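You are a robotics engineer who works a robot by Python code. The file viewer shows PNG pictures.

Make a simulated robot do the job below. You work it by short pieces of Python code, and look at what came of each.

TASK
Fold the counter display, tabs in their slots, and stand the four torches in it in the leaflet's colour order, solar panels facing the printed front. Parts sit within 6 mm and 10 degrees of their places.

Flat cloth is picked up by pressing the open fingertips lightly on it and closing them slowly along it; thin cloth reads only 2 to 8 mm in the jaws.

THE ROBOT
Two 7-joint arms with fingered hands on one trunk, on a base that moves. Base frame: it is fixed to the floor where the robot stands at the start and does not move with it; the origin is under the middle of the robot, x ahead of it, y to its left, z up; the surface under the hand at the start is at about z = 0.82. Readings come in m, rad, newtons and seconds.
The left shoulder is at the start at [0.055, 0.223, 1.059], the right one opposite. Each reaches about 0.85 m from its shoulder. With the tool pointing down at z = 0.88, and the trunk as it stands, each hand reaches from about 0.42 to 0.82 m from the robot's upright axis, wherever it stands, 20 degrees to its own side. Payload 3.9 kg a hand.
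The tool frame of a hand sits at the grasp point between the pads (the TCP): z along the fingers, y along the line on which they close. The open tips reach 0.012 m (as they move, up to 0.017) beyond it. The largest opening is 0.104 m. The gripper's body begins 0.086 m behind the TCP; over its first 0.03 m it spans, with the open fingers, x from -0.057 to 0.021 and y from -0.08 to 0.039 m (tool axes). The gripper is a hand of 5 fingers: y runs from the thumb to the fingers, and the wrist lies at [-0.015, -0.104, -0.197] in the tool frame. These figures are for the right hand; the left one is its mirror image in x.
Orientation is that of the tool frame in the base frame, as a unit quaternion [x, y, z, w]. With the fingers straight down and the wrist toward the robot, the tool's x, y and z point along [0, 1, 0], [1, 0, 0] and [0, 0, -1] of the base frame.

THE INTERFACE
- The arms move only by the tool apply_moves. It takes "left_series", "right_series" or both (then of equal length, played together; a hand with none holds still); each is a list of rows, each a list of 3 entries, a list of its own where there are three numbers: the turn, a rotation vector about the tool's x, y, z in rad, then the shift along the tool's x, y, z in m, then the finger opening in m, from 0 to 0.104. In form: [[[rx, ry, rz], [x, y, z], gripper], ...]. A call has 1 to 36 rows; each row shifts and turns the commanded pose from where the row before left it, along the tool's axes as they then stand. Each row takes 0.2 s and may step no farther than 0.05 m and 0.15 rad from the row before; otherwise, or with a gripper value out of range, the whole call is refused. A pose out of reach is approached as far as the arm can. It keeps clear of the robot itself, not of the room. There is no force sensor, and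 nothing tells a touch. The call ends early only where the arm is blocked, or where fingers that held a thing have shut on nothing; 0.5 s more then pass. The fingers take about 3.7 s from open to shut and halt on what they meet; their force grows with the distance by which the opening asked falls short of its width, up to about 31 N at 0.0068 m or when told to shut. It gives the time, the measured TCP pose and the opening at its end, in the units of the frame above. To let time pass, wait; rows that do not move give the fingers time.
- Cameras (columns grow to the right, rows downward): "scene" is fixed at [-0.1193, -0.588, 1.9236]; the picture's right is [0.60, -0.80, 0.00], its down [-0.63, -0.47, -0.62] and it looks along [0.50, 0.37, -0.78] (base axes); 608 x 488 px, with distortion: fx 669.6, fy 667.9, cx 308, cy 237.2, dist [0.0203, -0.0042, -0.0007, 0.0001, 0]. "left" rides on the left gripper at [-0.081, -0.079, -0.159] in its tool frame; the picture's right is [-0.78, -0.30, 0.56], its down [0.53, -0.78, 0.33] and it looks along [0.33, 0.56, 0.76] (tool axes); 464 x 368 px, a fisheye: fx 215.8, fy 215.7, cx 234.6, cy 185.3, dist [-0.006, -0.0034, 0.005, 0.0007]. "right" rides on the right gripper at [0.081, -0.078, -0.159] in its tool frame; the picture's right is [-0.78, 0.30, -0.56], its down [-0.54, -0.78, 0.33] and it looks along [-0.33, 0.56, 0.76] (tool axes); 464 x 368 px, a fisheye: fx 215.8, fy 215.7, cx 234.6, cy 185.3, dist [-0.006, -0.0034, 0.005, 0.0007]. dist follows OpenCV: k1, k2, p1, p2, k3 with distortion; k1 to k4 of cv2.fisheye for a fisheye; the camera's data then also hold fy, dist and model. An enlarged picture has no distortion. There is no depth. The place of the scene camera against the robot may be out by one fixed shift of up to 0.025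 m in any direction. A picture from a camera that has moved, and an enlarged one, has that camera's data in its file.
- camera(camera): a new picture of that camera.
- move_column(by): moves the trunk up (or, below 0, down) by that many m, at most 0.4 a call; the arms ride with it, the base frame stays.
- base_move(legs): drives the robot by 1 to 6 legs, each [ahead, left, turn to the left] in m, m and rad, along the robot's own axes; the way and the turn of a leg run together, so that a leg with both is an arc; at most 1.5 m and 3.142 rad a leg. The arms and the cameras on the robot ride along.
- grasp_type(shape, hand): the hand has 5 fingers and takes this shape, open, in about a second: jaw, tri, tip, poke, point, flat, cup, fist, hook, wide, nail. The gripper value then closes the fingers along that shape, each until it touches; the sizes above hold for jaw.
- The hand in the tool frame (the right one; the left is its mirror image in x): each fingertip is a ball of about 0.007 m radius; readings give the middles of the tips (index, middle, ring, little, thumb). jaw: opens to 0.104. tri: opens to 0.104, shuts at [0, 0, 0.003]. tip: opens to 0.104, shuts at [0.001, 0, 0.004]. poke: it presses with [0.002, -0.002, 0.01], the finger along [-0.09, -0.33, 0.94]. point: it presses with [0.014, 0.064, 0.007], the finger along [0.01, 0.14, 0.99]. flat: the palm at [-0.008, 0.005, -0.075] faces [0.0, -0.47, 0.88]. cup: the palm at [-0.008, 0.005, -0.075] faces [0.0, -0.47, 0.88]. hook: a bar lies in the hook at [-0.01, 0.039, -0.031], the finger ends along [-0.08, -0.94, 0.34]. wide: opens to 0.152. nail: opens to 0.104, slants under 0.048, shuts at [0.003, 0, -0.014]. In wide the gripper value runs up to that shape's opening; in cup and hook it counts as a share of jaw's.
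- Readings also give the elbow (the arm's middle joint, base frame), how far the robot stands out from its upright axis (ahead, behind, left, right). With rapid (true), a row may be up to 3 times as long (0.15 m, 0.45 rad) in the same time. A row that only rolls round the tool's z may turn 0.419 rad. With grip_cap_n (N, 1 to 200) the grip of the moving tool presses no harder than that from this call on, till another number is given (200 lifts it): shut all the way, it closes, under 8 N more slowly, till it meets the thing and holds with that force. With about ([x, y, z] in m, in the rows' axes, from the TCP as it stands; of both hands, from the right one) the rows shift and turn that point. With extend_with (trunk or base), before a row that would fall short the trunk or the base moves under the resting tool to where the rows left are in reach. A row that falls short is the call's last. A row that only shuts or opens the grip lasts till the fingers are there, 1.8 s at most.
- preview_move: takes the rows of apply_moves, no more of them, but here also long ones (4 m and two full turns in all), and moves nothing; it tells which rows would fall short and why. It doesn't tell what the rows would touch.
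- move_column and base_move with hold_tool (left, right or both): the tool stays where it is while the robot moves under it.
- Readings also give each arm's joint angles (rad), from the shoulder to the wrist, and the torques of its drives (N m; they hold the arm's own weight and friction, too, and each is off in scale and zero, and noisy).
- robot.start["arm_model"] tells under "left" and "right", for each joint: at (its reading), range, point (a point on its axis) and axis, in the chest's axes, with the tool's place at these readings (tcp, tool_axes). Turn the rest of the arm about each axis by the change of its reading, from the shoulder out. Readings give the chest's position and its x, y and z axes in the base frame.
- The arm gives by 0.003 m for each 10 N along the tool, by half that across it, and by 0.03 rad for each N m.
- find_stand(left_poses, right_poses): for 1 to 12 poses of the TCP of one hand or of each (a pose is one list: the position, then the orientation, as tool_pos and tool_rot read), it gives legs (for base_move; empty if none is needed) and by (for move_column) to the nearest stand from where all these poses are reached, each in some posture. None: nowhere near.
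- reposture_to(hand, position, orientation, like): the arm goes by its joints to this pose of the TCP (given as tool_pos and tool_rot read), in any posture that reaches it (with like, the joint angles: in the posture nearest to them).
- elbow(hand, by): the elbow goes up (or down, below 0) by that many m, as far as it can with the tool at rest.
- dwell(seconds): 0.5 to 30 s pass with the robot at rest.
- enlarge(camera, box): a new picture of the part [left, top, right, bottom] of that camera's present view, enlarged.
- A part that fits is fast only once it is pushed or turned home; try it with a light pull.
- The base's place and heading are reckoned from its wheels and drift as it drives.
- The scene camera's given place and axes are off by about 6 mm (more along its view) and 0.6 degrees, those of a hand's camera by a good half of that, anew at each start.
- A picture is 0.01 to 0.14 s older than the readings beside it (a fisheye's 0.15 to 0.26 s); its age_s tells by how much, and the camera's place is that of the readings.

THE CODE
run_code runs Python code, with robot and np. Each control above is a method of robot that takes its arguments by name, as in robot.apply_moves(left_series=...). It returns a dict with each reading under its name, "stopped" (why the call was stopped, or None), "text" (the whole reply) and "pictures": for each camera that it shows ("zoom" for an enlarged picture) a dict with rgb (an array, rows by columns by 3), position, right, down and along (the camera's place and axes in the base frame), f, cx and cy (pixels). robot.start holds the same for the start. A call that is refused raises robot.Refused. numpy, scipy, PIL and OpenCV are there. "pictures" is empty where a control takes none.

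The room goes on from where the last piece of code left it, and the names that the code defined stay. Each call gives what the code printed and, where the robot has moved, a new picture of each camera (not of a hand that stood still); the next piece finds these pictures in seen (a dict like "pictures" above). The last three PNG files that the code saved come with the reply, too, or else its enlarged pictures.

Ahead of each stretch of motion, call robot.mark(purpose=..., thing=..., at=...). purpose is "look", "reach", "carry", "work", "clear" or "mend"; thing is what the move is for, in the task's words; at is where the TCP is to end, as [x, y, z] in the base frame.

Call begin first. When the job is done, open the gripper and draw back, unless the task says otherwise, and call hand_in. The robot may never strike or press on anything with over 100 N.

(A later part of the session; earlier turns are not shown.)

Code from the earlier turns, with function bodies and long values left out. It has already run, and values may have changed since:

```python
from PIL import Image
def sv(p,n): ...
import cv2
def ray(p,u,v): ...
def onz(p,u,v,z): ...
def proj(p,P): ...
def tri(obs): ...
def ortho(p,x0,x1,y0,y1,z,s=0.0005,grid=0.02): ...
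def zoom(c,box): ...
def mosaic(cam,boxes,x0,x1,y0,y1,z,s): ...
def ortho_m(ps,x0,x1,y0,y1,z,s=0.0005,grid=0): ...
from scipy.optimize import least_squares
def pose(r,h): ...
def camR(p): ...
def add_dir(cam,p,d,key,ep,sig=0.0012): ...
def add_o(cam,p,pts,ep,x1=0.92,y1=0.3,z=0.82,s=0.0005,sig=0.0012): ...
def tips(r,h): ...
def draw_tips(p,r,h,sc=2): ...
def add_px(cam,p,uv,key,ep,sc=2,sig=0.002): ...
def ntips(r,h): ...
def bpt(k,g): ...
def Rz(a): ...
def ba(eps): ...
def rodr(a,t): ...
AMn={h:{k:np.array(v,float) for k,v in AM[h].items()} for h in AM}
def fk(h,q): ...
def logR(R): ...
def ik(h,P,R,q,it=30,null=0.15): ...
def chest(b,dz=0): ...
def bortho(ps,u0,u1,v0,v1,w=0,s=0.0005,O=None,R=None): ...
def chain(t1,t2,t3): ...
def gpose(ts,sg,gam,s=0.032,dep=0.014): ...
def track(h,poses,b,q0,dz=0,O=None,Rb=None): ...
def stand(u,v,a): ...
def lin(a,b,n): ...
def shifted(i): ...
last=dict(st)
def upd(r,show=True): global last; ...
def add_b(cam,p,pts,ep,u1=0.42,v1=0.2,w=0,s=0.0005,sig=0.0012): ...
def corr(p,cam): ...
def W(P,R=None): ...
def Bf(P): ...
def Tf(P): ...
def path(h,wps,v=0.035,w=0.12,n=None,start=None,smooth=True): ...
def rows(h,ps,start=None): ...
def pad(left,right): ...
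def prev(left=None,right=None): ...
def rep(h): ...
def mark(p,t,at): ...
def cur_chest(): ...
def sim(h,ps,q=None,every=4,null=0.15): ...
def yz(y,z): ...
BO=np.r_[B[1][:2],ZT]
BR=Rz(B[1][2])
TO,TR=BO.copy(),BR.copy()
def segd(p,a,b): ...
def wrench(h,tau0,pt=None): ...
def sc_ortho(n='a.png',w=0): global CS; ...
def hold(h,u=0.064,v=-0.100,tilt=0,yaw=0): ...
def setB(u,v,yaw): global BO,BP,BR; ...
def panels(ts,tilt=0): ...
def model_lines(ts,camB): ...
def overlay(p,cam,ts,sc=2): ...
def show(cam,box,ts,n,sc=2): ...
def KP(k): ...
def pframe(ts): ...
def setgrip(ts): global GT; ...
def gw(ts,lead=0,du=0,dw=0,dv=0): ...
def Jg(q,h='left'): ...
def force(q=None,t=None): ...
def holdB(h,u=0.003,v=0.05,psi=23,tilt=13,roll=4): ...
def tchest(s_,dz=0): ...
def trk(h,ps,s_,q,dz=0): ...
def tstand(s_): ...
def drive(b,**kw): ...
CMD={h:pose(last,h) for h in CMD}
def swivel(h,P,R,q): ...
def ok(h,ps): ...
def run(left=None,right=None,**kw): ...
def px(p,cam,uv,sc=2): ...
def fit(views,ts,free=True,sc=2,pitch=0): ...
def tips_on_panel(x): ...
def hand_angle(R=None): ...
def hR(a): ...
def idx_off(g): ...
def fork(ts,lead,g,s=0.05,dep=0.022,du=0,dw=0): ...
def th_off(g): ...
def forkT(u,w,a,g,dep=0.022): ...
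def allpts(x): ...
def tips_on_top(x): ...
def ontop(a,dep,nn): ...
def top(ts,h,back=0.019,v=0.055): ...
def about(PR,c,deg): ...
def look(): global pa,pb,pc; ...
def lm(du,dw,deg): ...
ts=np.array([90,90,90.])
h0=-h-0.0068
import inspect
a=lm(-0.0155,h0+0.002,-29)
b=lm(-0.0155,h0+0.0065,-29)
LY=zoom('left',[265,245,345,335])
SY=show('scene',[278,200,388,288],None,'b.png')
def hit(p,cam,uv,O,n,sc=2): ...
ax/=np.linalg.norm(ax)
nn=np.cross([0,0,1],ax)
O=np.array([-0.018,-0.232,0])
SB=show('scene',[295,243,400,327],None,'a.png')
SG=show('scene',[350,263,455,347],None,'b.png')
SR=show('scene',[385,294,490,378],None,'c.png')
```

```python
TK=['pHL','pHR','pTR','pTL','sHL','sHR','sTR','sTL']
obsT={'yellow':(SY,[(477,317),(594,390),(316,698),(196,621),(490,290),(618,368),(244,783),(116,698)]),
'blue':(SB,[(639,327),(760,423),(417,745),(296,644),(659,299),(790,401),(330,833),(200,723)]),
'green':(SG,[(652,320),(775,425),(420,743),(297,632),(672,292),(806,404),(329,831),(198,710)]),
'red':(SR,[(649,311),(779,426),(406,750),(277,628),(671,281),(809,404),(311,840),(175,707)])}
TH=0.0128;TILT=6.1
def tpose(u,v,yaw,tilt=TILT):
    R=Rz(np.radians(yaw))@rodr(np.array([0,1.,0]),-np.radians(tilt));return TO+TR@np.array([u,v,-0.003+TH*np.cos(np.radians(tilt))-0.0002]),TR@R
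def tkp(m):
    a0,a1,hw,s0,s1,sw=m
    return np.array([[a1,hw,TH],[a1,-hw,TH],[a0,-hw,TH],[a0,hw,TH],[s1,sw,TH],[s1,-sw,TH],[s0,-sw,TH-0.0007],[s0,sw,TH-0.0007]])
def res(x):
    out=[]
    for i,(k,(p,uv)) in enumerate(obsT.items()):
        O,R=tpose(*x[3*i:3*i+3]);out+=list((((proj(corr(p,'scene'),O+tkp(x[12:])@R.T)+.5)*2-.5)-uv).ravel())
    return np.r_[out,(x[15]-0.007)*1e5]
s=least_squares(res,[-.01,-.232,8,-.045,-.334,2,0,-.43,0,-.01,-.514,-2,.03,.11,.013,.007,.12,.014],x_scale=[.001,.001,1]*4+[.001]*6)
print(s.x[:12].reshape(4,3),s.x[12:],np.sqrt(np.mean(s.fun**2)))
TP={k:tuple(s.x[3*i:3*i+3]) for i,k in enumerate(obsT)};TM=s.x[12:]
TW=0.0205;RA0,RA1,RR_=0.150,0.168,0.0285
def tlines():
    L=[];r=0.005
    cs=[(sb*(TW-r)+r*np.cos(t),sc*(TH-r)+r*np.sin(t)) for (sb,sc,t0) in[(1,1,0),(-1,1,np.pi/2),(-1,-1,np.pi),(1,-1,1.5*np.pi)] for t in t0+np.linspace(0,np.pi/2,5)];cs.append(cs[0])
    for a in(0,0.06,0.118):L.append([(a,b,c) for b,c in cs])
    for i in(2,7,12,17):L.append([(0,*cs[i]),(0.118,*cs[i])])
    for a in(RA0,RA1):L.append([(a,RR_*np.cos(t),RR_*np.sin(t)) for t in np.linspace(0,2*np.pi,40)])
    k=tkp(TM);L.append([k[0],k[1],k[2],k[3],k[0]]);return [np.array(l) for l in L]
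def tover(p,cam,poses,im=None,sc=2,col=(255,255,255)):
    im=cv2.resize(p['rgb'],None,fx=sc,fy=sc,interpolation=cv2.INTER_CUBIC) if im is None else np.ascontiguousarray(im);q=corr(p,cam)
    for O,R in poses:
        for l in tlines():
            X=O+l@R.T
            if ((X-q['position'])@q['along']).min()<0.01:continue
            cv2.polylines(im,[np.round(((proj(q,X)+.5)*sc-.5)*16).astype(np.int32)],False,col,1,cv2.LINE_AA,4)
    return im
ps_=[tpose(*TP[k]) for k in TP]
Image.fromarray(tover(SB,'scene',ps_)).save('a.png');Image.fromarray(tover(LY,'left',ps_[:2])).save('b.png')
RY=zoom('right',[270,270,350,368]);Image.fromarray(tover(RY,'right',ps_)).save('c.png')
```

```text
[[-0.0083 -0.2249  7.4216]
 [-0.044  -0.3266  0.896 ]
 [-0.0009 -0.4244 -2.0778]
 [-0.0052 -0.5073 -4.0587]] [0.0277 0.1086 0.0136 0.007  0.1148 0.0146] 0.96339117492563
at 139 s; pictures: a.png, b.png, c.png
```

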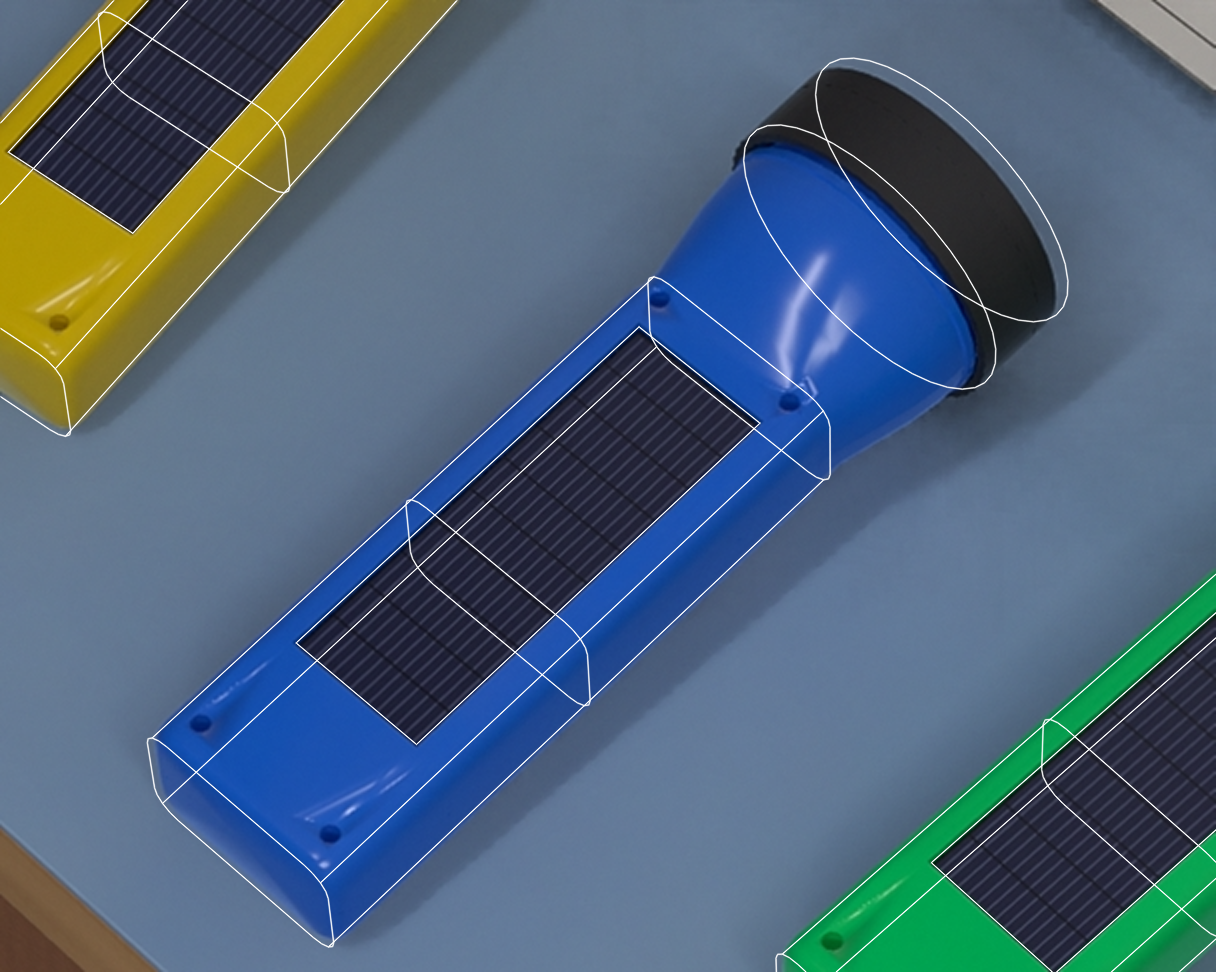

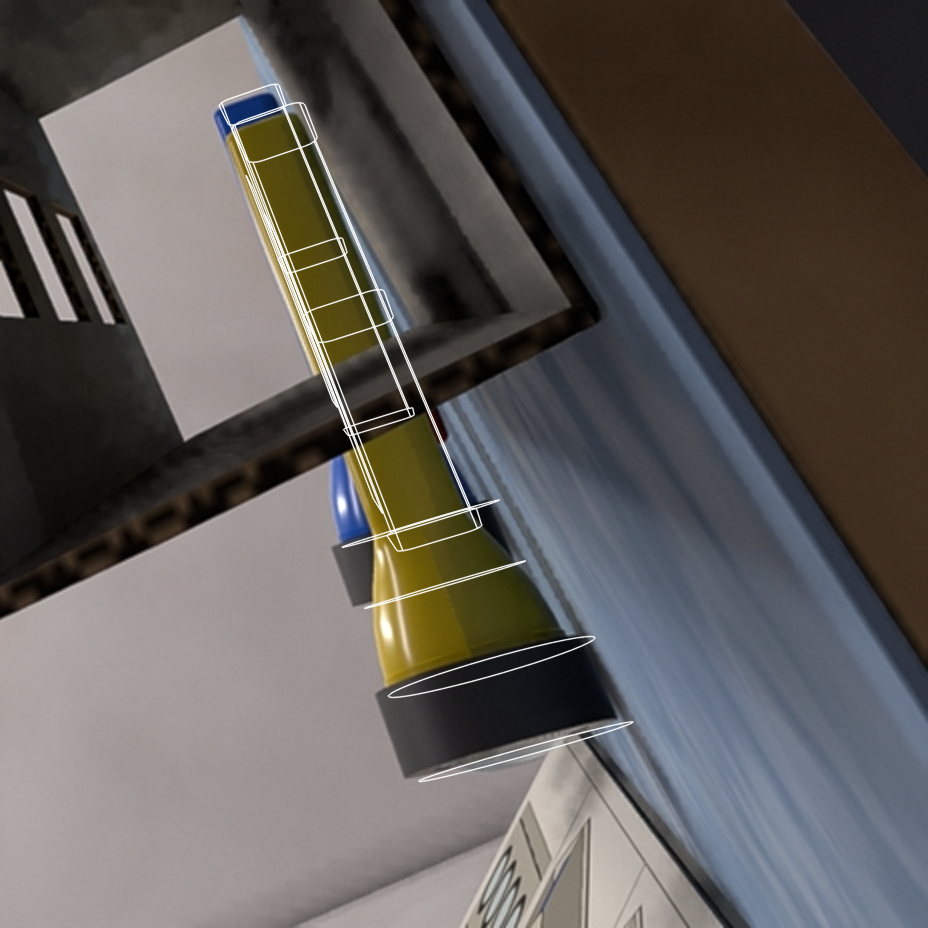

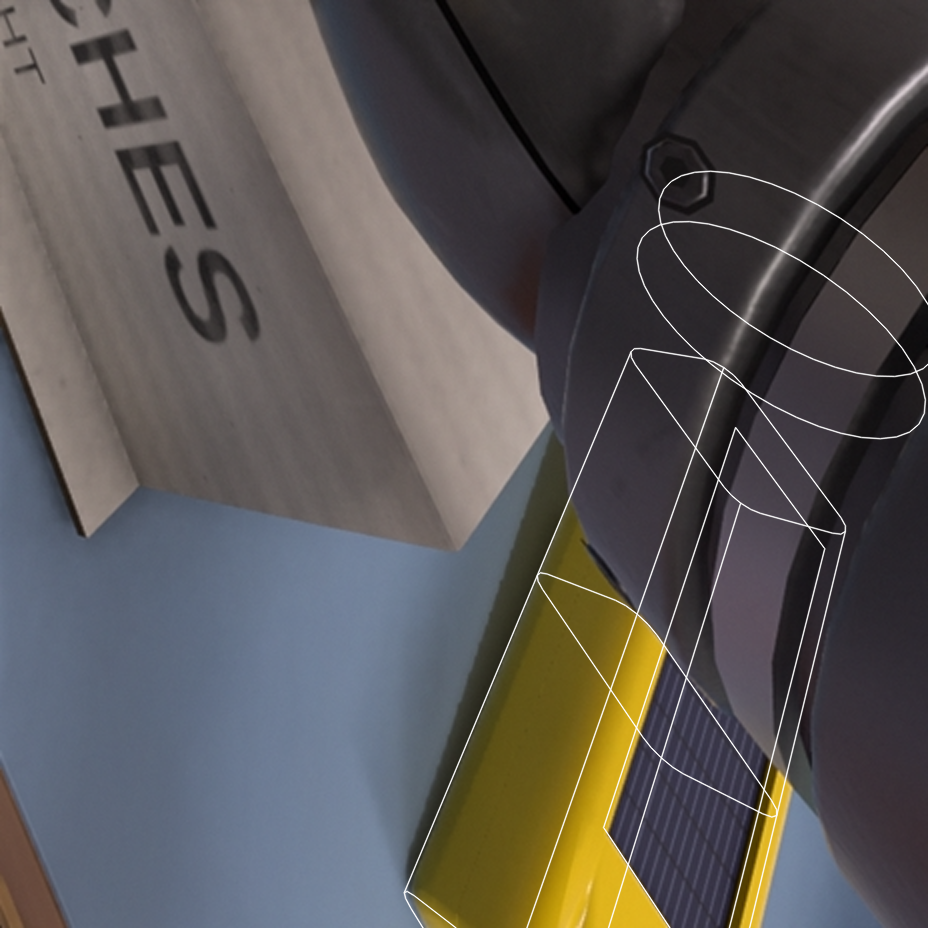

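```python
RA0,RA1=0.147,0.166
print(AMn['right']['range'],last['right_joint angles'],{k:last[k] for k in last if 'stands' in k or 'trunk' in k})
print(Tf(CMD['right'][0]),(TR.T@CMD['right'][1]).round(2),Tf(CMD['left'][0]),(TR.T@CMD['left'][1]).round(2))
def G(phi=6,a=0.097,c=0.003):
    f=np.radians(phi);z=np.array([-np.sin(f),0,-np.cos(f)]);y=np.array([0,1.,0]);return np.array([a,0,c]),np.c_[np.cross(y,z),y,z]
def hand(T,g): return (T[0]+T[1]@g[0],T[1]@g[1])
HV={'blue':-0.099,'red':-0.033,'yellow':0.033,'green':0.099}
def place(k,h=0,du=0,dv=0): return BO+BR@[0.061+du,HV[k]+dv,h],BR@np.c_[[0,0,1.],[0,1.,0],[-1.,0,0]]
setB(-0.021,0.011,-7)
Z=np.array([0,0,1.])
def cyc(k,g):
    p=hand(tpose(*TP[k]),g);u=(p[0]+0.09*Z-0.02*TR[:,0],p[1])
    return [u,p,u,hand(place(k,0.09),g),hand(place(k,0),g),hand(place(k,0.02,-0.07),g)]
def allp(phi):
    w=sum([cyc(k,G(phi)) for k in HV],[])
    return [w[0]]+path('right',w[1:],v=0.08,w=0.3,start=w[0],smooth=False)
import time;t0=time.time()
q0=np.array(last['right_joint angles'])
ps=allp(6);print(len(ps))
for s_ in[(-0.44,-0.16,0),(-0.44,-0.22,0),(-0.42,-0.2,10),(-0.42,-0.12,0),(-0.42,-0.16,-10),(-0.44,-0.25,10)]:
  for dz in(0,0.1):
    e,m,qs=trk('right',ps,s_,q0,dz);print(s_,dz,round(e,4),round(m,2),qs.min(0).round(2),qs.max(0).round(2))
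print(time.time()-t0)
```

```text
[[-1.1519  2.9671]
 [-0.4014  2.5656]
 [-2.5656  2.5656]
 [ 0.0349  2.5133]
 [-2.8623  2.8623]
 [-2.0071  2.0071]
 [-3.002   3.002 ]] [1.052, 0.367, -0.75, 1.916, 1.094, -1.429, 0.148] {'trunk travel left (down, up)': [-0.183, 0.208], 'stands out': [0.576, 0.421, 0.521, 0.401]}
[-0.0212  0.0006  0.0381] [[-0.67  0.74 -0.05]
 [ 0.72  0.67  0.16]
 [ 0.16  0.07 -0.99]] [0.0106 0.1252 0.048 ] [[-0.07 -1.   -0.04]
 [-0.29  0.06 -0.95]
 [ 0.95 -0.05 -0.3 ]]
58
(-0.44, -0.16, 0) 0 0.0386 0.03 [ 1.12 -0.37 -1.66  1.24 -0.38 -1.72 -1.27] [ 1.71  1.14 -0.8   2.48  1.93 -1.16  0.05]
(-0.44, -0.16, 0) 0.1 0.0 0.03 [ 0.63 -0.31 -1.57  1.17 -0.72 -1.56 -1.41] [ 1.36  1.16 -0.78  2.48  1.87 -0.96 -0.08]
(-0.44, -0.22, 0) 0 0.1123 0.03 [ 1.22 -0.37 -1.69  1.31 -0.32 -1.65 -1.12] [ 1.76  1.02 -0.86  2.46  1.91 -1.19  0.09]
(-0.44, -0.22, 0) 0.1 0.084 0.03 [ 0.71 -0.37 -1.62  1.14 -0.71 -1.51 -1.25] [ 1.42  1.01 -0.79  2.39  1.81 -1.07  0.01]
(-0.42, -0.2, 10) 0 0.1001 0.03 [ 0.9  -0.36 -1.71  1.57 -0.41 -1.86 -1.12] [ 1.77  1.4  -0.44  2.48  1.99 -1.15  0.16]
(-0.42, -0.2, 10) 0.1 0.0592 0.03 [ 0.52 -0.31 -1.57  1.42 -0.84 -1.6  -1.26] [ 1.33  1.44 -0.42  2.48  1.94 -0.89 -0.04]
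(-0.42, -0.12, 0) 0 0.0978 0.03 [ 1.03 -0.28 -1.67  1.23 -0.43 -1.78 -1.34] [ 1.7   1.3  -0.71  2.48  1.94 -1.05  0.05]
(-0.42, -0.12, 0) 0.1 0.052 0.03 [ 0.51 -0.2  -1.55  1.16 -0.76 -1.59 -1.49] [ 1.32  1.33 -0.73  2.48  1.91 -0.83 -0.16]
(-0.42, -0.16, -10) 0 0.0957 0.03 [ 1.18 -0.37 -1.71  1.14 -0.34 -1.71 -1.29] [ 1.75  0.91 -0.95  2.48  1.92 -1.14  0.07]
(-0.42, -0.16, -10) 0.1 0.0451 0.03 [ 0.67 -0.37 -1.65  1.07 -0.74 -1.58 -1.43] [ 1.42  0.92 -0.9   2.42  1.84 -1.04 -0.1 ]
(-0.44, -0.25, 10) 0 0.0679 0.03 [ 1.1  -0.37 -1.68  1.29 -0.31 -1.8  -1.02] [ 1.77  1.24 -0.68  2.48  1.95 -1.25  0.13]
(-0.44, -0.25, 10) 0.1 0.0537 0.03 [ 0.66 -0.37 -1.58  1.13 -0.75 -1.53 -1.15] [ 1.39  1.21 -0.53  2.47  1.84 -1.13  0.05]
3.3215250968933105
at 139 s; pictures: none, as the robot has not moved
```

```python
out=[]
for u in(-0.46,-0.50,-0.54):
 for v in(-0.08,-0.14,-0.2):
  for th in(-12,0,12):
   for dz in(0,0.1):
    e,m,qs=trk('right',ps,(u,v,th),q0,dz);out.append((round(e,4),-round(m,2),(u,v,th),dz,qs.min(0).round(2),qs.max(0).round(2)))
out.sort(key=lambda a:a[:2])
for o in out[:16]:print(*o)
```

```text
0.0 -0.19 (-0.54, -0.2, 12) 0.1 [ 0.73 -0.21 -1.38  0.88 -0.62 -1.58 -1.48] [ 1.35  1.19 -0.73  2.29  1.82 -0.94  0.  ]
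0.0 -0.17 (-0.5, -0.14, 0) 0.1 [ 0.7  -0.23 -1.45  0.66 -0.64 -1.66 -1.64] [ 1.39  1.08 -0.84  2.32  1.82 -0.87 -0.09]
0.0 -0.17 (-0.54, -0.14, 12) 0.1 [ 0.61 -0.04 -1.31  0.62 -0.64 -1.68 -1.68] [ 1.3   1.35 -0.65  2.34  1.87 -0.74 -0.11]
0.0 -0.16 (-0.54, -0.2, 12) 0 [ 1.13 -0.2  -1.47  0.96 -0.31 -1.74 -1.34] [ 1.63  1.18 -0.8   2.35  1.84 -1.11 -0.05]
0.0 -0.11 (-0.5, -0.14, 0) 0 [ 1.11 -0.26 -1.53  0.77 -0.3  -1.79 -1.49] [ 1.64  1.06 -0.89  2.41  1.84 -1.04 -0.07]
0.0 -0.11 (-0.5, -0.2, 12) 0.1 [ 0.67 -0.22 -1.44  1.14 -0.68 -1.52 -1.38] [ 1.33  1.27 -0.66  2.41  1.87 -0.91 -0.02]
0.0 -0.07 (-0.46, -0.14, 0) 0.1 [ 0.64 -0.24 -1.51  0.99 -0.69 -1.61 -1.51] [ 1.36  1.17 -0.82  2.44  1.86 -0.9  -0.1 ]
0.0 -0.06 (-0.54, -0.14, 12) 0 [ 1.03 -0.03 -1.41  0.74 -0.32 -1.84 -1.52] [ 1.58  1.33 -0.77  2.45  1.87 -0.95 -0.11]
0.0 -0.05 (-0.46, -0.08, -12) 0 [ 1.05 -0.28 -1.58  0.23 -0.3  -1.89 -1.82] [ 1.71  0.95 -0.87  2.47  1.89 -0.96 -0.11]
0.0 -0.04 (-0.46, -0.08, 0) 0.1 [ 0.5  -0.07 -1.44  0.72 -0.7  -1.71 -1.71] [ 1.33  1.31 -0.75  2.47  1.9  -0.68 -0.2 ]
0.0 -0.04 (-0.5, -0.14, 12) 0.1 [ 0.53 -0.06 -1.36  0.96 -0.68 -1.62 -1.55] [ 1.26  1.47 -0.57  2.47  1.92 -0.73 -0.12]
0.0 -0.03 (-0.5, -0.2, 12) 0 [ 1.12 -0.23 -1.54  1.22 -0.35 -1.7  -1.24] [ 1.66  1.27 -0.72  2.48  1.9  -1.14 -0.02]
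0.0078 -0.03 (-0.5, -0.08, 0) 0 [ 0.99 -0.09 -1.47  0.36 -0.32 -1.9  -1.77] [ 1.68  1.19 -0.79  2.48  1.88 -0.92 -0.14]
0.0092 -0.03 (-0.5, -0.08, 12) 0.1 [ 0.33  0.1  -1.27  0.67 -0.7  -1.79 -1.75] [ 1.19  1.66 -0.28  2.48  2.   -0.41 -0.21]
0.0175 -0.03 (-0.46, -0.14, 0) 0 [ 1.1  -0.29 -1.61  1.06 -0.35 -1.76 -1.37] [ 1.67  1.15 -0.84  2.48  1.9  -1.08 -0.02]
0.0185 -0.03 (-0.46, -0.2, 12) 0.1 [ 0.59 -0.25 -1.49  1.36 -0.76 -1.49 -1.32] [ 1.32  1.39 -0.52  2.48  1.92 -0.87 -0.04]
at 139 s; pictures: none, as the robot has not moved
```

```python
ST=(-0.525,-0.17,7)
print(trk('right',ps,ST,q0,0)[:2])
cpN,crN=tchest(ST);cpC,crC=cur_chest();print(cpC,tchest((-0.47,0.11,-16))[0],AMn['left']['range'])
ql=np.array(last['left_joint angles']);lo,hi=AMn['left']['range'].T
hb=np.array([[x,y,z] for x in(-0.025,0.058) for y in(-0.04,0.05) for z in(-0.1,0.015)]+[[0.015,-0.104,-0.197],[-0.1,-0.079,-0.159]])
Rc=np.array([[-0.78,-0.30,0.56],[0.53,-0.78,0.33],[0.33,0.56,0.76]])
tg=np.array([place(k,h)[0] for k in('blue','green') for h in(0.06,0.15)])
rng=np.random.default_rng(0);best=[]
for i in range(30000):
    q=ql+rng.normal(0,0.45,7)
    if (q<lo+0.25).any() or (q>hi-0.25).any() or q[1]>1.2 or q[3]<0.9:continue
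    p,r,pts,_=fk('left',q);P=cpN+crN@p;R=crN@r;H=Tf(P+hb@R.T)
    if H[:,1].min()<0.245 or H[:,2].min()<0.0:continue
    HC=Tf(cpC+(p+hb@r.T)@crC.T)
    if HC[:,0].max()>0.30:continue
    C=P+R@[-0.081,-0.079,-0.159];c=(tg-C)@R@Rc.T;rr=np.hypot(c[:,0],c[:,1]);th=np.arctan2(rr,c[:,2]);uv=c[:,:2]/rr[:,None]*th[:,None]*216+[234,185]
    if uv[:,0].min()<275 or uv[:,0].max()>425 or uv[:,1].min()<40 or uv[:,1].max()>325 or th.max()>0.92:continue
    Ct=Tf(C)
    if Ct[2]<0.16 or Ct[0]<-0.15:continue
    best.append((np.linalg.norm(q-ql)+4*np.linalg.norm(Ct-[0.04,0,0.07]),q,Tf(P),Ct,uv.round(0)))
best.sort(key=lambda a:a[0]);print(len(best))
for b in best[:8]:print(round(b[0],2),b[1].round(2),b[2].round(3),b[3].round(3),b[4].tolist())
```

```text
(np.float64(6.4640712932044195e-12), np.float64(0.14383514530333796))
[0.0829 0.2822 1.065 ] [0.086  0.2792 1.0644] [[-1.1519  2.9671]
 [-0.4014  2.5656]
 [-2.5656  2.5656]
 [ 0.0349  2.5133]
 [-2.8623  2.8623]
 [-2.0071  2.0071]
 [-3.002   3.002 ]]
2
2.81 [ 0.99  0.98 -0.13  1.13 -0.63  1.28  0.97] [0.016 0.318 0.268] [-0.136  0.398  0.176] [[388.0, 62.0], [349.0, 62.0], [414.0, 119.0], [360.0, 117.0]]
3.11 [ 1.21  0.96  0.07  1.04 -0.87  1.75  0.29] [-0.054  0.339  0.354] [-0.124  0.491  0.255] [[296.0, 47.0], [281.0, 73.0], [341.0, 44.0], [321.0, 79.0]]
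at 139 s; pictures: none, as the robot has not moved
```

```python
from scipy.optimize import minimize
occ=np.array([(-50,215),(90,200),(150,135),(195,135),(250,185),(255,245),(200,265),(165,290),(130,305),(100,420),(-50,420)],np.float32)
def parkc(q,v=False):
    p,r,pts,_=fk('left',q);P=cpN+crN@p;R=crN@r;H=Tf(P+hb@R.T);HC=Tf(cpC+(p+hb@r.T)@crC.T)
    C=P+R@[-0.081,-0.079,-0.159];c=(tg-C)@R@Rc.T;rr=np.hypot(c[:,0],c[:,1]);th=np.arctan2(rr,c[:,2]);uv=c[:,:2]/rr[:,None]*th[:,None]*216+[234,185];Ct=Tf(C)
    pen=np.r_[lo+0.25-q,q-hi+0.25,q[1]-1.2,0.7-q[3],10*(0.245-H[:,1].min()),10*(0.01-H[:,2].min()),10*(HC[:,0].max()-0.32),(30-uv[:,1].min())/100,(uv[:,1].max()-338)/100,2*(th.max()-0.9),10*(0.16-Ct[2]),10*(-0.13-Ct[0]),[(cv2.pointPolygonTest(occ,(float(a),float(b)),True)+15)/100 for a,b in uv]]
    f=np.linalg.norm(q-ql)+4*np.linalg.norm(Ct-[0.04,0,0.07])+100*(np.maximum(pen,0)**2).sum()
    if v:print(round(f,2),q.round(2),'tcp',Tf(P).round(3),'cam',Ct.round(3),uv.round(0).tolist(),'now',Tf(cpC+crC@p).round(3),HC.max(0).round(3),HC.min(0).round(3))
    return f
rs=[minimize(parkc,ql+rng.normal(0,0.6,7)*(i>0),method='BFGS',options={'maxiter':60}) for i in range(14)]
rs.sort(key=lambda r:r.fun)
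for r in rs:parkc(r.x,True)
```

```text
2.46 [ 1.12  1.01 -0.41  1.14 -0.75  1.23  0.44] tcp [0.058 0.297 0.24 ] cam [-0.077  0.413  0.16 ] [[263.0, 35.0], [232.0, 56.0], [307.0, 56.0], [260.0, 87.0]] now [0.245 0.317 0.24 ] [0.281 0.519 0.299] [0.135 0.268 0.141]
2.46 [ 1.16  0.95 -0.37  1.05 -0.75  1.31  0.36] tcp [0.065 0.297 0.25 ] cam [-0.06   0.418  0.16 ] [[266.0, 30.0], [236.0, 54.0], [309.0, 45.0], [264.0, 80.0]] now [0.251 0.315 0.25 ] [0.289 0.52  0.309] [0.139 0.266 0.141]
2.52 [ 1.17  0.96 -0.37  1.07 -0.95  1.4   0.58] tcp [0.055 0.301 0.205] cam [-0.087  0.426  0.16 ] [[251.0, 61.0], [218.0, 78.0], [289.0, 87.0], [241.0, 112.0]] now [0.244 0.321 0.206] [0.289 0.521 0.283] [0.133 0.265 0.141]
2.53 [ 1.14  1.08 -0.5   1.19 -0.75  1.24  0.63] tcp [0.041 0.297 0.217] cam [-0.108  0.412  0.165] [[270.0, 54.0], [235.0, 69.0], [309.0, 88.0], [259.0, 109.0]] now [0.23  0.323 0.217] [0.277 0.523 0.298] [0.117 0.271 0.146]
2.88 [ 1.3   0.98 -0.7   0.84 -0.4   1.32  0.97] tcp [0.063 0.31  0.223] cam [-0.102  0.393  0.161] [[388.0, 75.0], [348.0, 65.0], [401.0, 131.0], [344.0, 115.0]] now [0.255 0.326 0.223] [0.319 0.539 0.326] [0.122 0.277 0.148]
3.01 [ 1.37  0.91 -0.31  0.76 -0.63  1.76  0.78] tcp [-0.01   0.312  0.305] cam [-0.113  0.444  0.206] [[381.0, 99.0], [348.0, 108.0], [416.0, 136.0], [370.0, 147.0]] now [0.188 0.357 0.305] [0.246 0.579 0.379] [0.089 0.315 0.188]
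3.51 [ 0.95  1.13 -0.26  1.38 -1.29  1.66 -0.9 ] tcp [-0.041  0.291  0.15 ] cam [-0.057  0.462  0.243] [[257.0, 258.0], [265.0, 290.0], [276.0, 221.0], [290.0, 265.0]] now [0.152 0.35  0.151] [0.222 0.527 0.278] [0.07  0.318 0.098]
3.53 [ 1.51  1.21 -1.23  1.16 -0.96  1.76 -0.89] tcp [-0.075  0.288  0.087] cam [-0.039  0.464  0.163] [[291.0, 284.0], [283.0, 318.0], [321.0, 268.0], [313.0, 320.0]] now [0.119 0.359 0.087] [0.237 0.52  0.239] [0.039 0.325 0.029]
3.83 [ 0.63  1.18 -0.02  1.23 -1.21  1.68 -0.88] tcp [-0.083  0.365  0.093] cam [-0.121  0.545  0.159] [[241.0, 265.0], [242.0, 295.0], [272.0, 252.0], [274.0, 292.0]] now [0.142 0.434 0.093] [0.193 0.622 0.214] [0.038 0.396 0.037]
5.64 [ 1.18  1.2  -0.95  1.35  2.15 -0.69  0.93] tcp [0.059 0.279 0.119] cam [-0.034  0.384  0.255] [[315.0, 334.0], [354.0, 338.0], [276.0, 296.0], [331.0, 300.0]] now [0.239 0.299 0.12 ] [0.296 0.48  0.272] [0.127 0.276 0.044]
6.28 [ 0.74  1.32 -0.28  1.88 -1.76  1.29 -0.04] tcp [-0.03   0.308  0.13 ] cam [-0.138  0.41   0.256] [[153.0, 308.0], [155.0, 343.0], [199.0, 276.0], [206.0, 321.0]] now [0.168 0.361 0.13 ] [0.201 0.512 0.281] [0.023 0.297 0.073]
9.35 [ 1.3   0.85 -1.3   0.6   0.83  1.74  2.72] tcp [-0.031  0.318  0.247] cam [-0.094  0.478  0.155] [[168.0, 353.0], [191.0, 328.0], [128.0, 338.0], [162.0, 304.0]] now [0.171 0.37  0.247] [0.281 0.557 0.299] [0.125 0.308 0.063]
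61.08 [ 2.18  0.72  0.55  0.4  -2.24  2.4  -1.63] tcp [-0.147  0.336  0.501] cam [-0.132  0.52   0.563] [[188.0, 137.0], [208.0, 142.0], [160.0, 105.0], [181.0, 108.0]] now [0.071 0.433 0.501] [0.171 0.655 0.575] [0.001 0.392 0.4  ]
467.33 [-1.    2.24  2.63  0.56 -1.29  2.45 -3.39] tcp [-0.208  0.332  0.407] cam [-0.268  0.425  0.568] [[239.0, 166.0], [237.0, 146.0], [203.0, 202.0], [198.0, 181.0]] now [0.013 0.452 0.407] [0.125 0.618 0.578] [-0.028  0.396  0.356]
at 139 s; pictures: none, as the robot has not moved
```

```python
a=lm(-0.0155,h0+0.0022,-29)
o=(a[0],a[1],0.026);e_=(a[0]+BR@[0,0.05,0.003],a[1],0.026)
L=[a,o]+path('left',[e_],v=0.02,start=a[:2])
L=[a]+[(x[0],x[1],0.026) for x in L[1:]]
mark('clear','counter display',e_[0])
if ok('left',L): run(left=L)
look()
```

```text
sim left 0.0 [ 0.97  0.91 -0.76  1.43 -0.71  1.71  0.2 ]
["left joints allow a turn about the tool's z of: [5.411, -6.283]"]
t 142.2 chest [0.0825 0.2831 1.065 ]
left B [0.0177 0.1651 0.0468] err(B,mm) [ 0.3 -1.7  0.2] rot err(B,deg) [ 0.  -0.2  0.4] grip 0.0262 
   q [ 0.89   0.848 -0.593  1.438 -0.794  1.765  0.267] tau [12.23  6.75  5.8   3.01  1.15 -0.34 -0.07] elbow [-0.1729  0.4695  0.0831]
[[-0.0064  0.0207  0.0042]
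 [ 0.0107  0.0204  0.0045]
 [ 0.0273  0.0209  0.0004]
 [ 0.0437  0.0229 -0.0123]
 [-0.0002 -0.0212  0.0038]] [[-0.0023  0.1614  0.0383]
 [-0.0025  0.1562  0.0546]
 [-0.0039  0.1553  0.0716]
 [-0.0076  0.1626  0.0908]
 [ 0.0392  0.1631  0.0467]]
resid [-0.44  0.75 -0.08  0.12 -0.29 -0.1  -0.12] F on sheet (u,v,w), Mv [ 0.51 -0.   -0.79 -0.19]
[[0.0557 0.0657 0.0813]
 [0.0797 0.0591 0.073 ]
 [0.0909 0.0383 0.0731]
 [0.0941 0.0068 0.0804]
 [0.0097 0.0498 0.1023]]
at 142 s; pictures: scene, left, a.png, b.png, c.png
```

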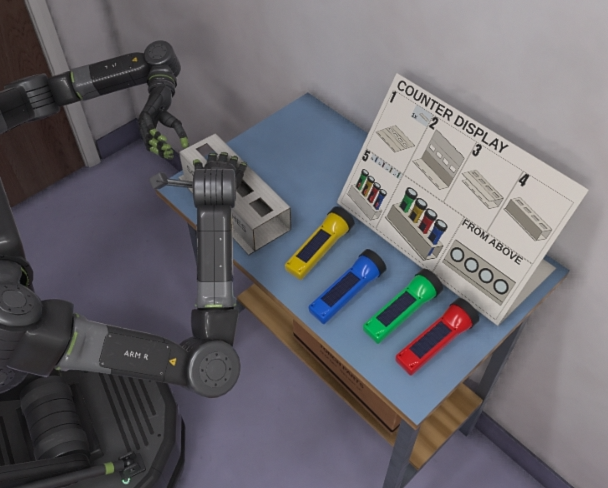

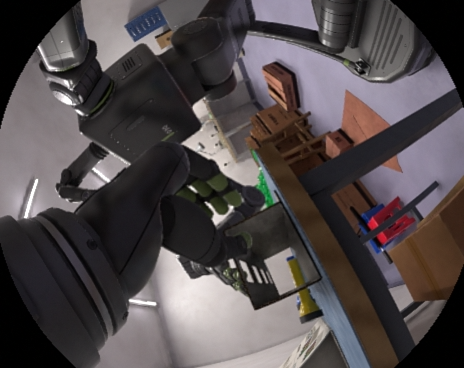

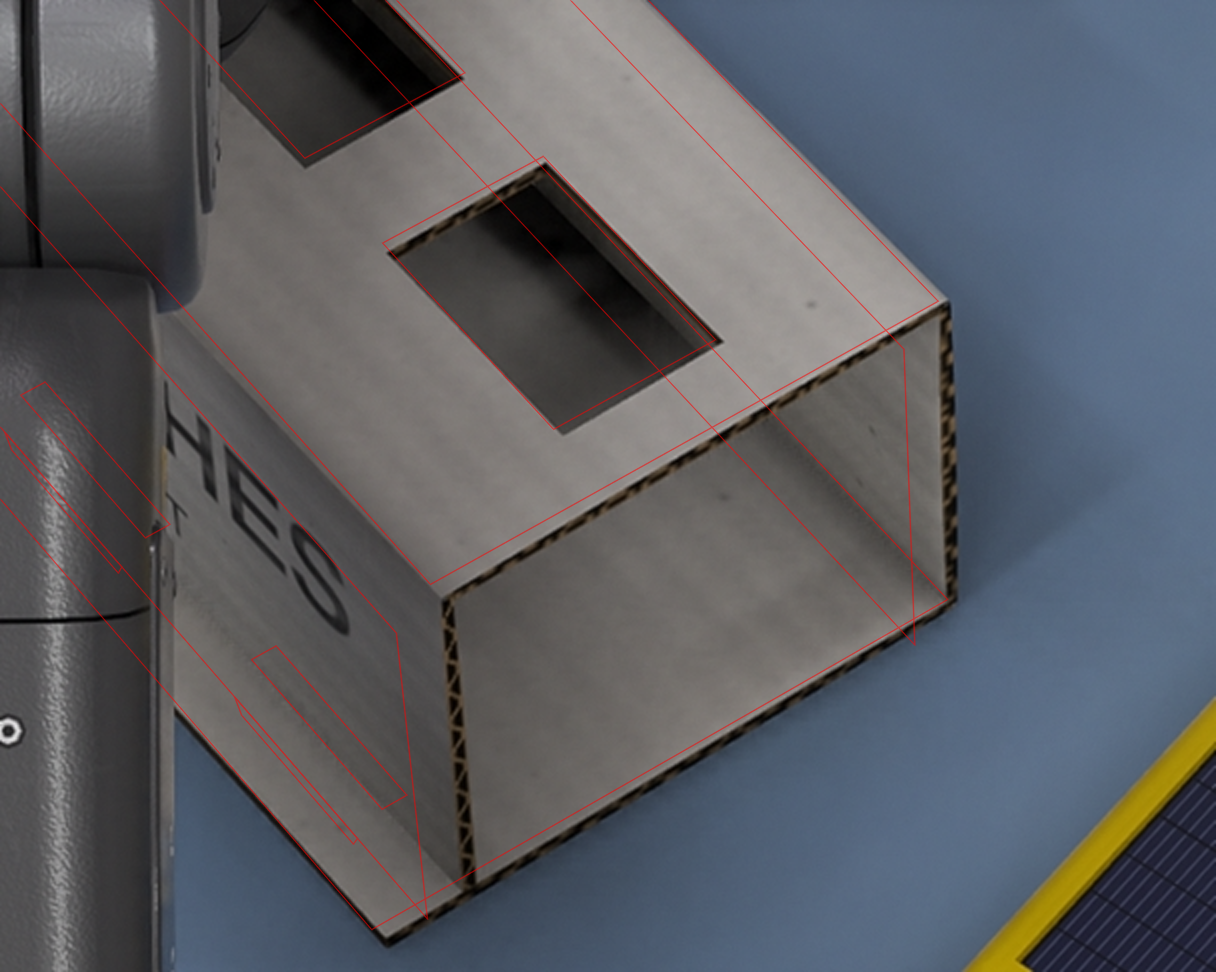

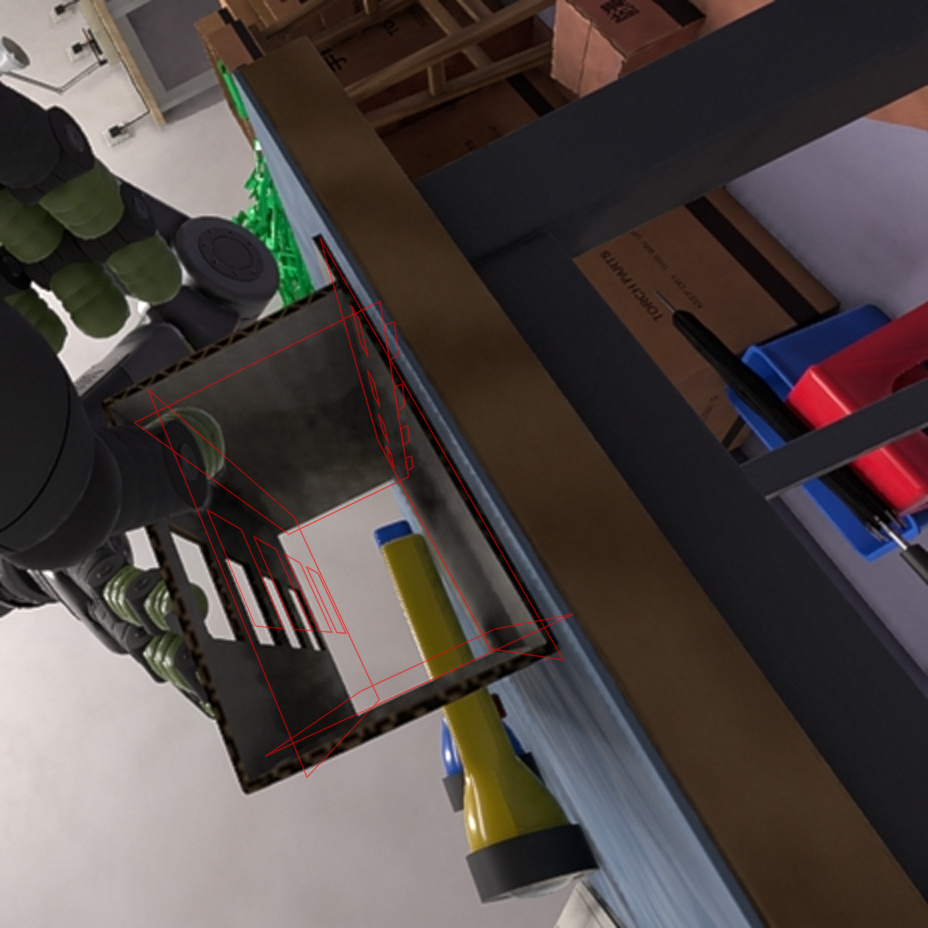

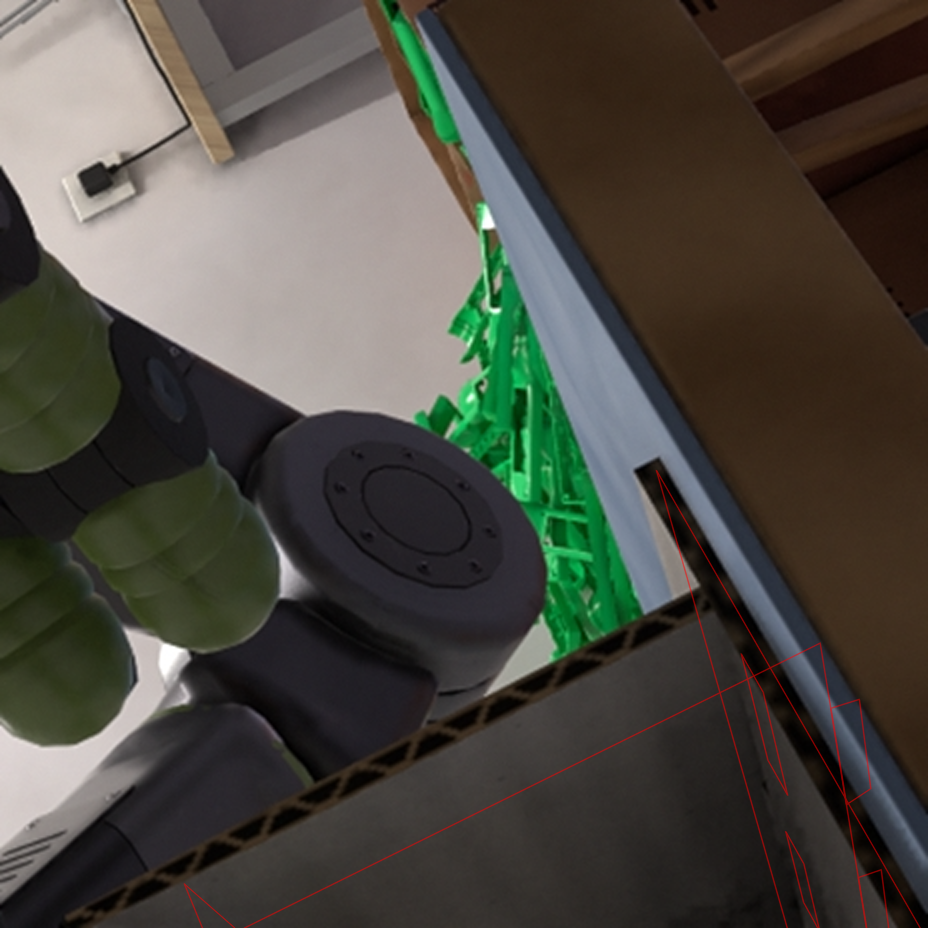

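```python
TH=0.003;TT=0.0128
def tpose(u,v,yaw,tilt=TILT):
    R=Rz(np.radians(yaw))@rodr(np.array([0,1.,0]),-np.radians(tilt));return TO+TR@np.array([u,v,-0.003+TT*np.cos(np.radians(tilt))-0.0002]),TR@R
def tkp(m):
    a0,a1,hw,s0,s1,sw=m
    return np.array([[a1,hw,TT],[a1,-hw,TT],[a0,-hw,TT],[a0,hw,TT],[s1,sw,TT],[s1,-sw,TT],[s0,-sw,TT-0.0007],[s0,sw,TT-0.0007]])
def tlines():
    L=[];r=0.005
    cs=[(sb*(TW-r)+r*np.cos(t),sc*(TT-r)+r*np.sin(t)) for (sb,sc,t0) in[(1,1,0),(-1,1,np.pi/2),(-1,-1,np.pi),(1,-1,1.5*np.pi)] for t in t0+np.linspace(0,np.pi/2,5)];cs.append(cs[0])
    for a in(0.001,0.118):L.append([(a,b,c) for b,c in cs])
    for i in(2,7,12,17):L.append([(0.001,*cs[i]),(0.118,*cs[i])])
    for a in(RA0,RA1):L.append([(a,RR_*np.cos(t),RR_*np.sin(t)) for t in np.linspace(0,2*np.pi,40)])
    k=tkp(TM);L.append([k[0],k[1],k[2],k[3],k[0]]);return [np.array(l) for l in L]
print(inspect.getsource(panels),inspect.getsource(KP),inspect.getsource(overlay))
cpC,crC=cur_chest()
p,r,_,_=fk('left',rs[2].x);LP=(cpC+crC@p,crC@r)
Lr=path('left',[(CMD['left'][0]+TR@[0.02,0.04,0.02],CMD['left'][1]),LP],v=0.035)
gb=hand(tpose(*TP['blue']),G());pre=(gb[0]+TR@[-0.02,0,0.10],gb[1])
preC=(cpC+crC@crN.T@(pre[0]-cpN),crC@crN.T@pre[1]);print(Tf(preC[0]),(TR.T@preC[1]).round(2))
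c=CMD['right']
Rr=path('right',[(c[0]+0.03*Z,c[1],None,0.02),(c[0]+0.07*Z+TR@[0,-0.02,0],c[1]),preC],v=0.035,n=len(Lr))
print(len(Lr),ok('left',Lr),ok('right',Rr));sim('left',Lr);sim('right',Rr)
```

```text
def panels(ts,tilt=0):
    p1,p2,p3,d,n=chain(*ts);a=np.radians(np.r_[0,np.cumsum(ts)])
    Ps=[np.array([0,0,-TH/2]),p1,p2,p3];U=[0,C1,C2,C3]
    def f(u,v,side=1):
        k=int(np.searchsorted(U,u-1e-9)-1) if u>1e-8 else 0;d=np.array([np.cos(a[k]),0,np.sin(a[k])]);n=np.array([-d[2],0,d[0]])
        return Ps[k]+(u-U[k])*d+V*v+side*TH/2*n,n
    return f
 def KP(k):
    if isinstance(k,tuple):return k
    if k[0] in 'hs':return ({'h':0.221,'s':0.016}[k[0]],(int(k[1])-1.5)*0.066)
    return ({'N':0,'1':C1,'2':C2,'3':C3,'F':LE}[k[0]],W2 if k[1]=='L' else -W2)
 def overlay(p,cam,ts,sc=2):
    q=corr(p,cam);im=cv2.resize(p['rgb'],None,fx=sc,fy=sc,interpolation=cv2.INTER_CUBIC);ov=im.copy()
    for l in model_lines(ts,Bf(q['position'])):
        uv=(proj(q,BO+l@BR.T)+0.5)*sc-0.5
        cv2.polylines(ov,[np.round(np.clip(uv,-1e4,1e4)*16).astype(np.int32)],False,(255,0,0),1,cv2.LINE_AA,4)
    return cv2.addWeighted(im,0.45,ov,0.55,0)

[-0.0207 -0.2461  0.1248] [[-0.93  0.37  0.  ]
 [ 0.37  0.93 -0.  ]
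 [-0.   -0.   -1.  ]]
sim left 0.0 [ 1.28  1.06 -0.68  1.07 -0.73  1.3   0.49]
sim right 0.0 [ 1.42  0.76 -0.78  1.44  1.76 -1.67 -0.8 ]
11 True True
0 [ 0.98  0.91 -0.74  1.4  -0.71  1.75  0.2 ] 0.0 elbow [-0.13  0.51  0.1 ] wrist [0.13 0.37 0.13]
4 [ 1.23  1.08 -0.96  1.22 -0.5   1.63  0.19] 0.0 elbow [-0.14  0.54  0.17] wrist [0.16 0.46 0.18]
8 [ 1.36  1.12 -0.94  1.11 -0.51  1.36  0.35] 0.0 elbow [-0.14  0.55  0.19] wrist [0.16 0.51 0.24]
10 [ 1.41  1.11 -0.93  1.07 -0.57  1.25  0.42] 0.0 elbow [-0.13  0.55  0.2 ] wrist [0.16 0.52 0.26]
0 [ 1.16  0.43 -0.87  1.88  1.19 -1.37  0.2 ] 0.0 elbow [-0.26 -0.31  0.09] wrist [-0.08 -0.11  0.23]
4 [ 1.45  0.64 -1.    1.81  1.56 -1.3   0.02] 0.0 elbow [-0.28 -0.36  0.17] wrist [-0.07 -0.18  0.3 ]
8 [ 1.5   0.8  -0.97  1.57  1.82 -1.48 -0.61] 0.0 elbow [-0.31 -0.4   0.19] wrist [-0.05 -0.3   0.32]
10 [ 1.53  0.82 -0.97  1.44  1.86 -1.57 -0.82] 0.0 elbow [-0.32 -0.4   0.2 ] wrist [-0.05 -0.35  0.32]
at 142 s; pictures: none, as the robot has not moved
```

```python
Lr=path('left',[(CMD['left'][0]+TR@[0.02,0.04,0.02],CMD['left'][1]),LP],v=0.035,n=13)
Rr=path('right',[(c[0]+0.03*Z,c[1],None,0.015),(c[0]+0.07*Z+TR@[0,-0.02,0],c[1]),preC],v=0.035,n=13)
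mark('clear','counter display',preC[0])
run(left=Lr,right=Rr)
pa=show('scene',[170,125,330,255],ts,'a.png');pb=show('scene',[225,185,305,257],ts,'b.png');pc=show('right',[0,0,464,368],ts,'c.png')
```

```text
["left joints allow a turn about the tool's z of: [2.967, -5.061]", "right joints allow a turn about the tool's z of: [4.014, -1.92]"]
t 146.0 chest [0.0845 0.2829 1.0661]
left B [0.2235 0.3409 0.2089] err(B,mm) [-1.   0.1  2.8] rot err(B,deg) [0.  0.1 0.3] grip 0.0262 
   q [ 1.189  1.007 -0.459  1.086 -0.871  1.36   0.564] tau [12.39  6.97  5.72  3.24  1.14 -0.7  -0.06] elbow [-0.1679  0.4977  0.1605]
right B [ 0.0302 -0.2565  0.1244] err(B,mm) [-1.4 -1.4 -0.4] rot err(B,deg) [ 0.2 -0.2  0.1] grip 0.0957 
   q [ 1.314  0.674 -0.564  1.464  1.625 -1.794 -0.773] tau [15.37  3.65  5.85  2.69  0.53  0.52  0.19] elbow [-0.2258 -0.4183  0.1472]
at 146 s; pictures: scene, right, left, a.png, b.png, c.png
```

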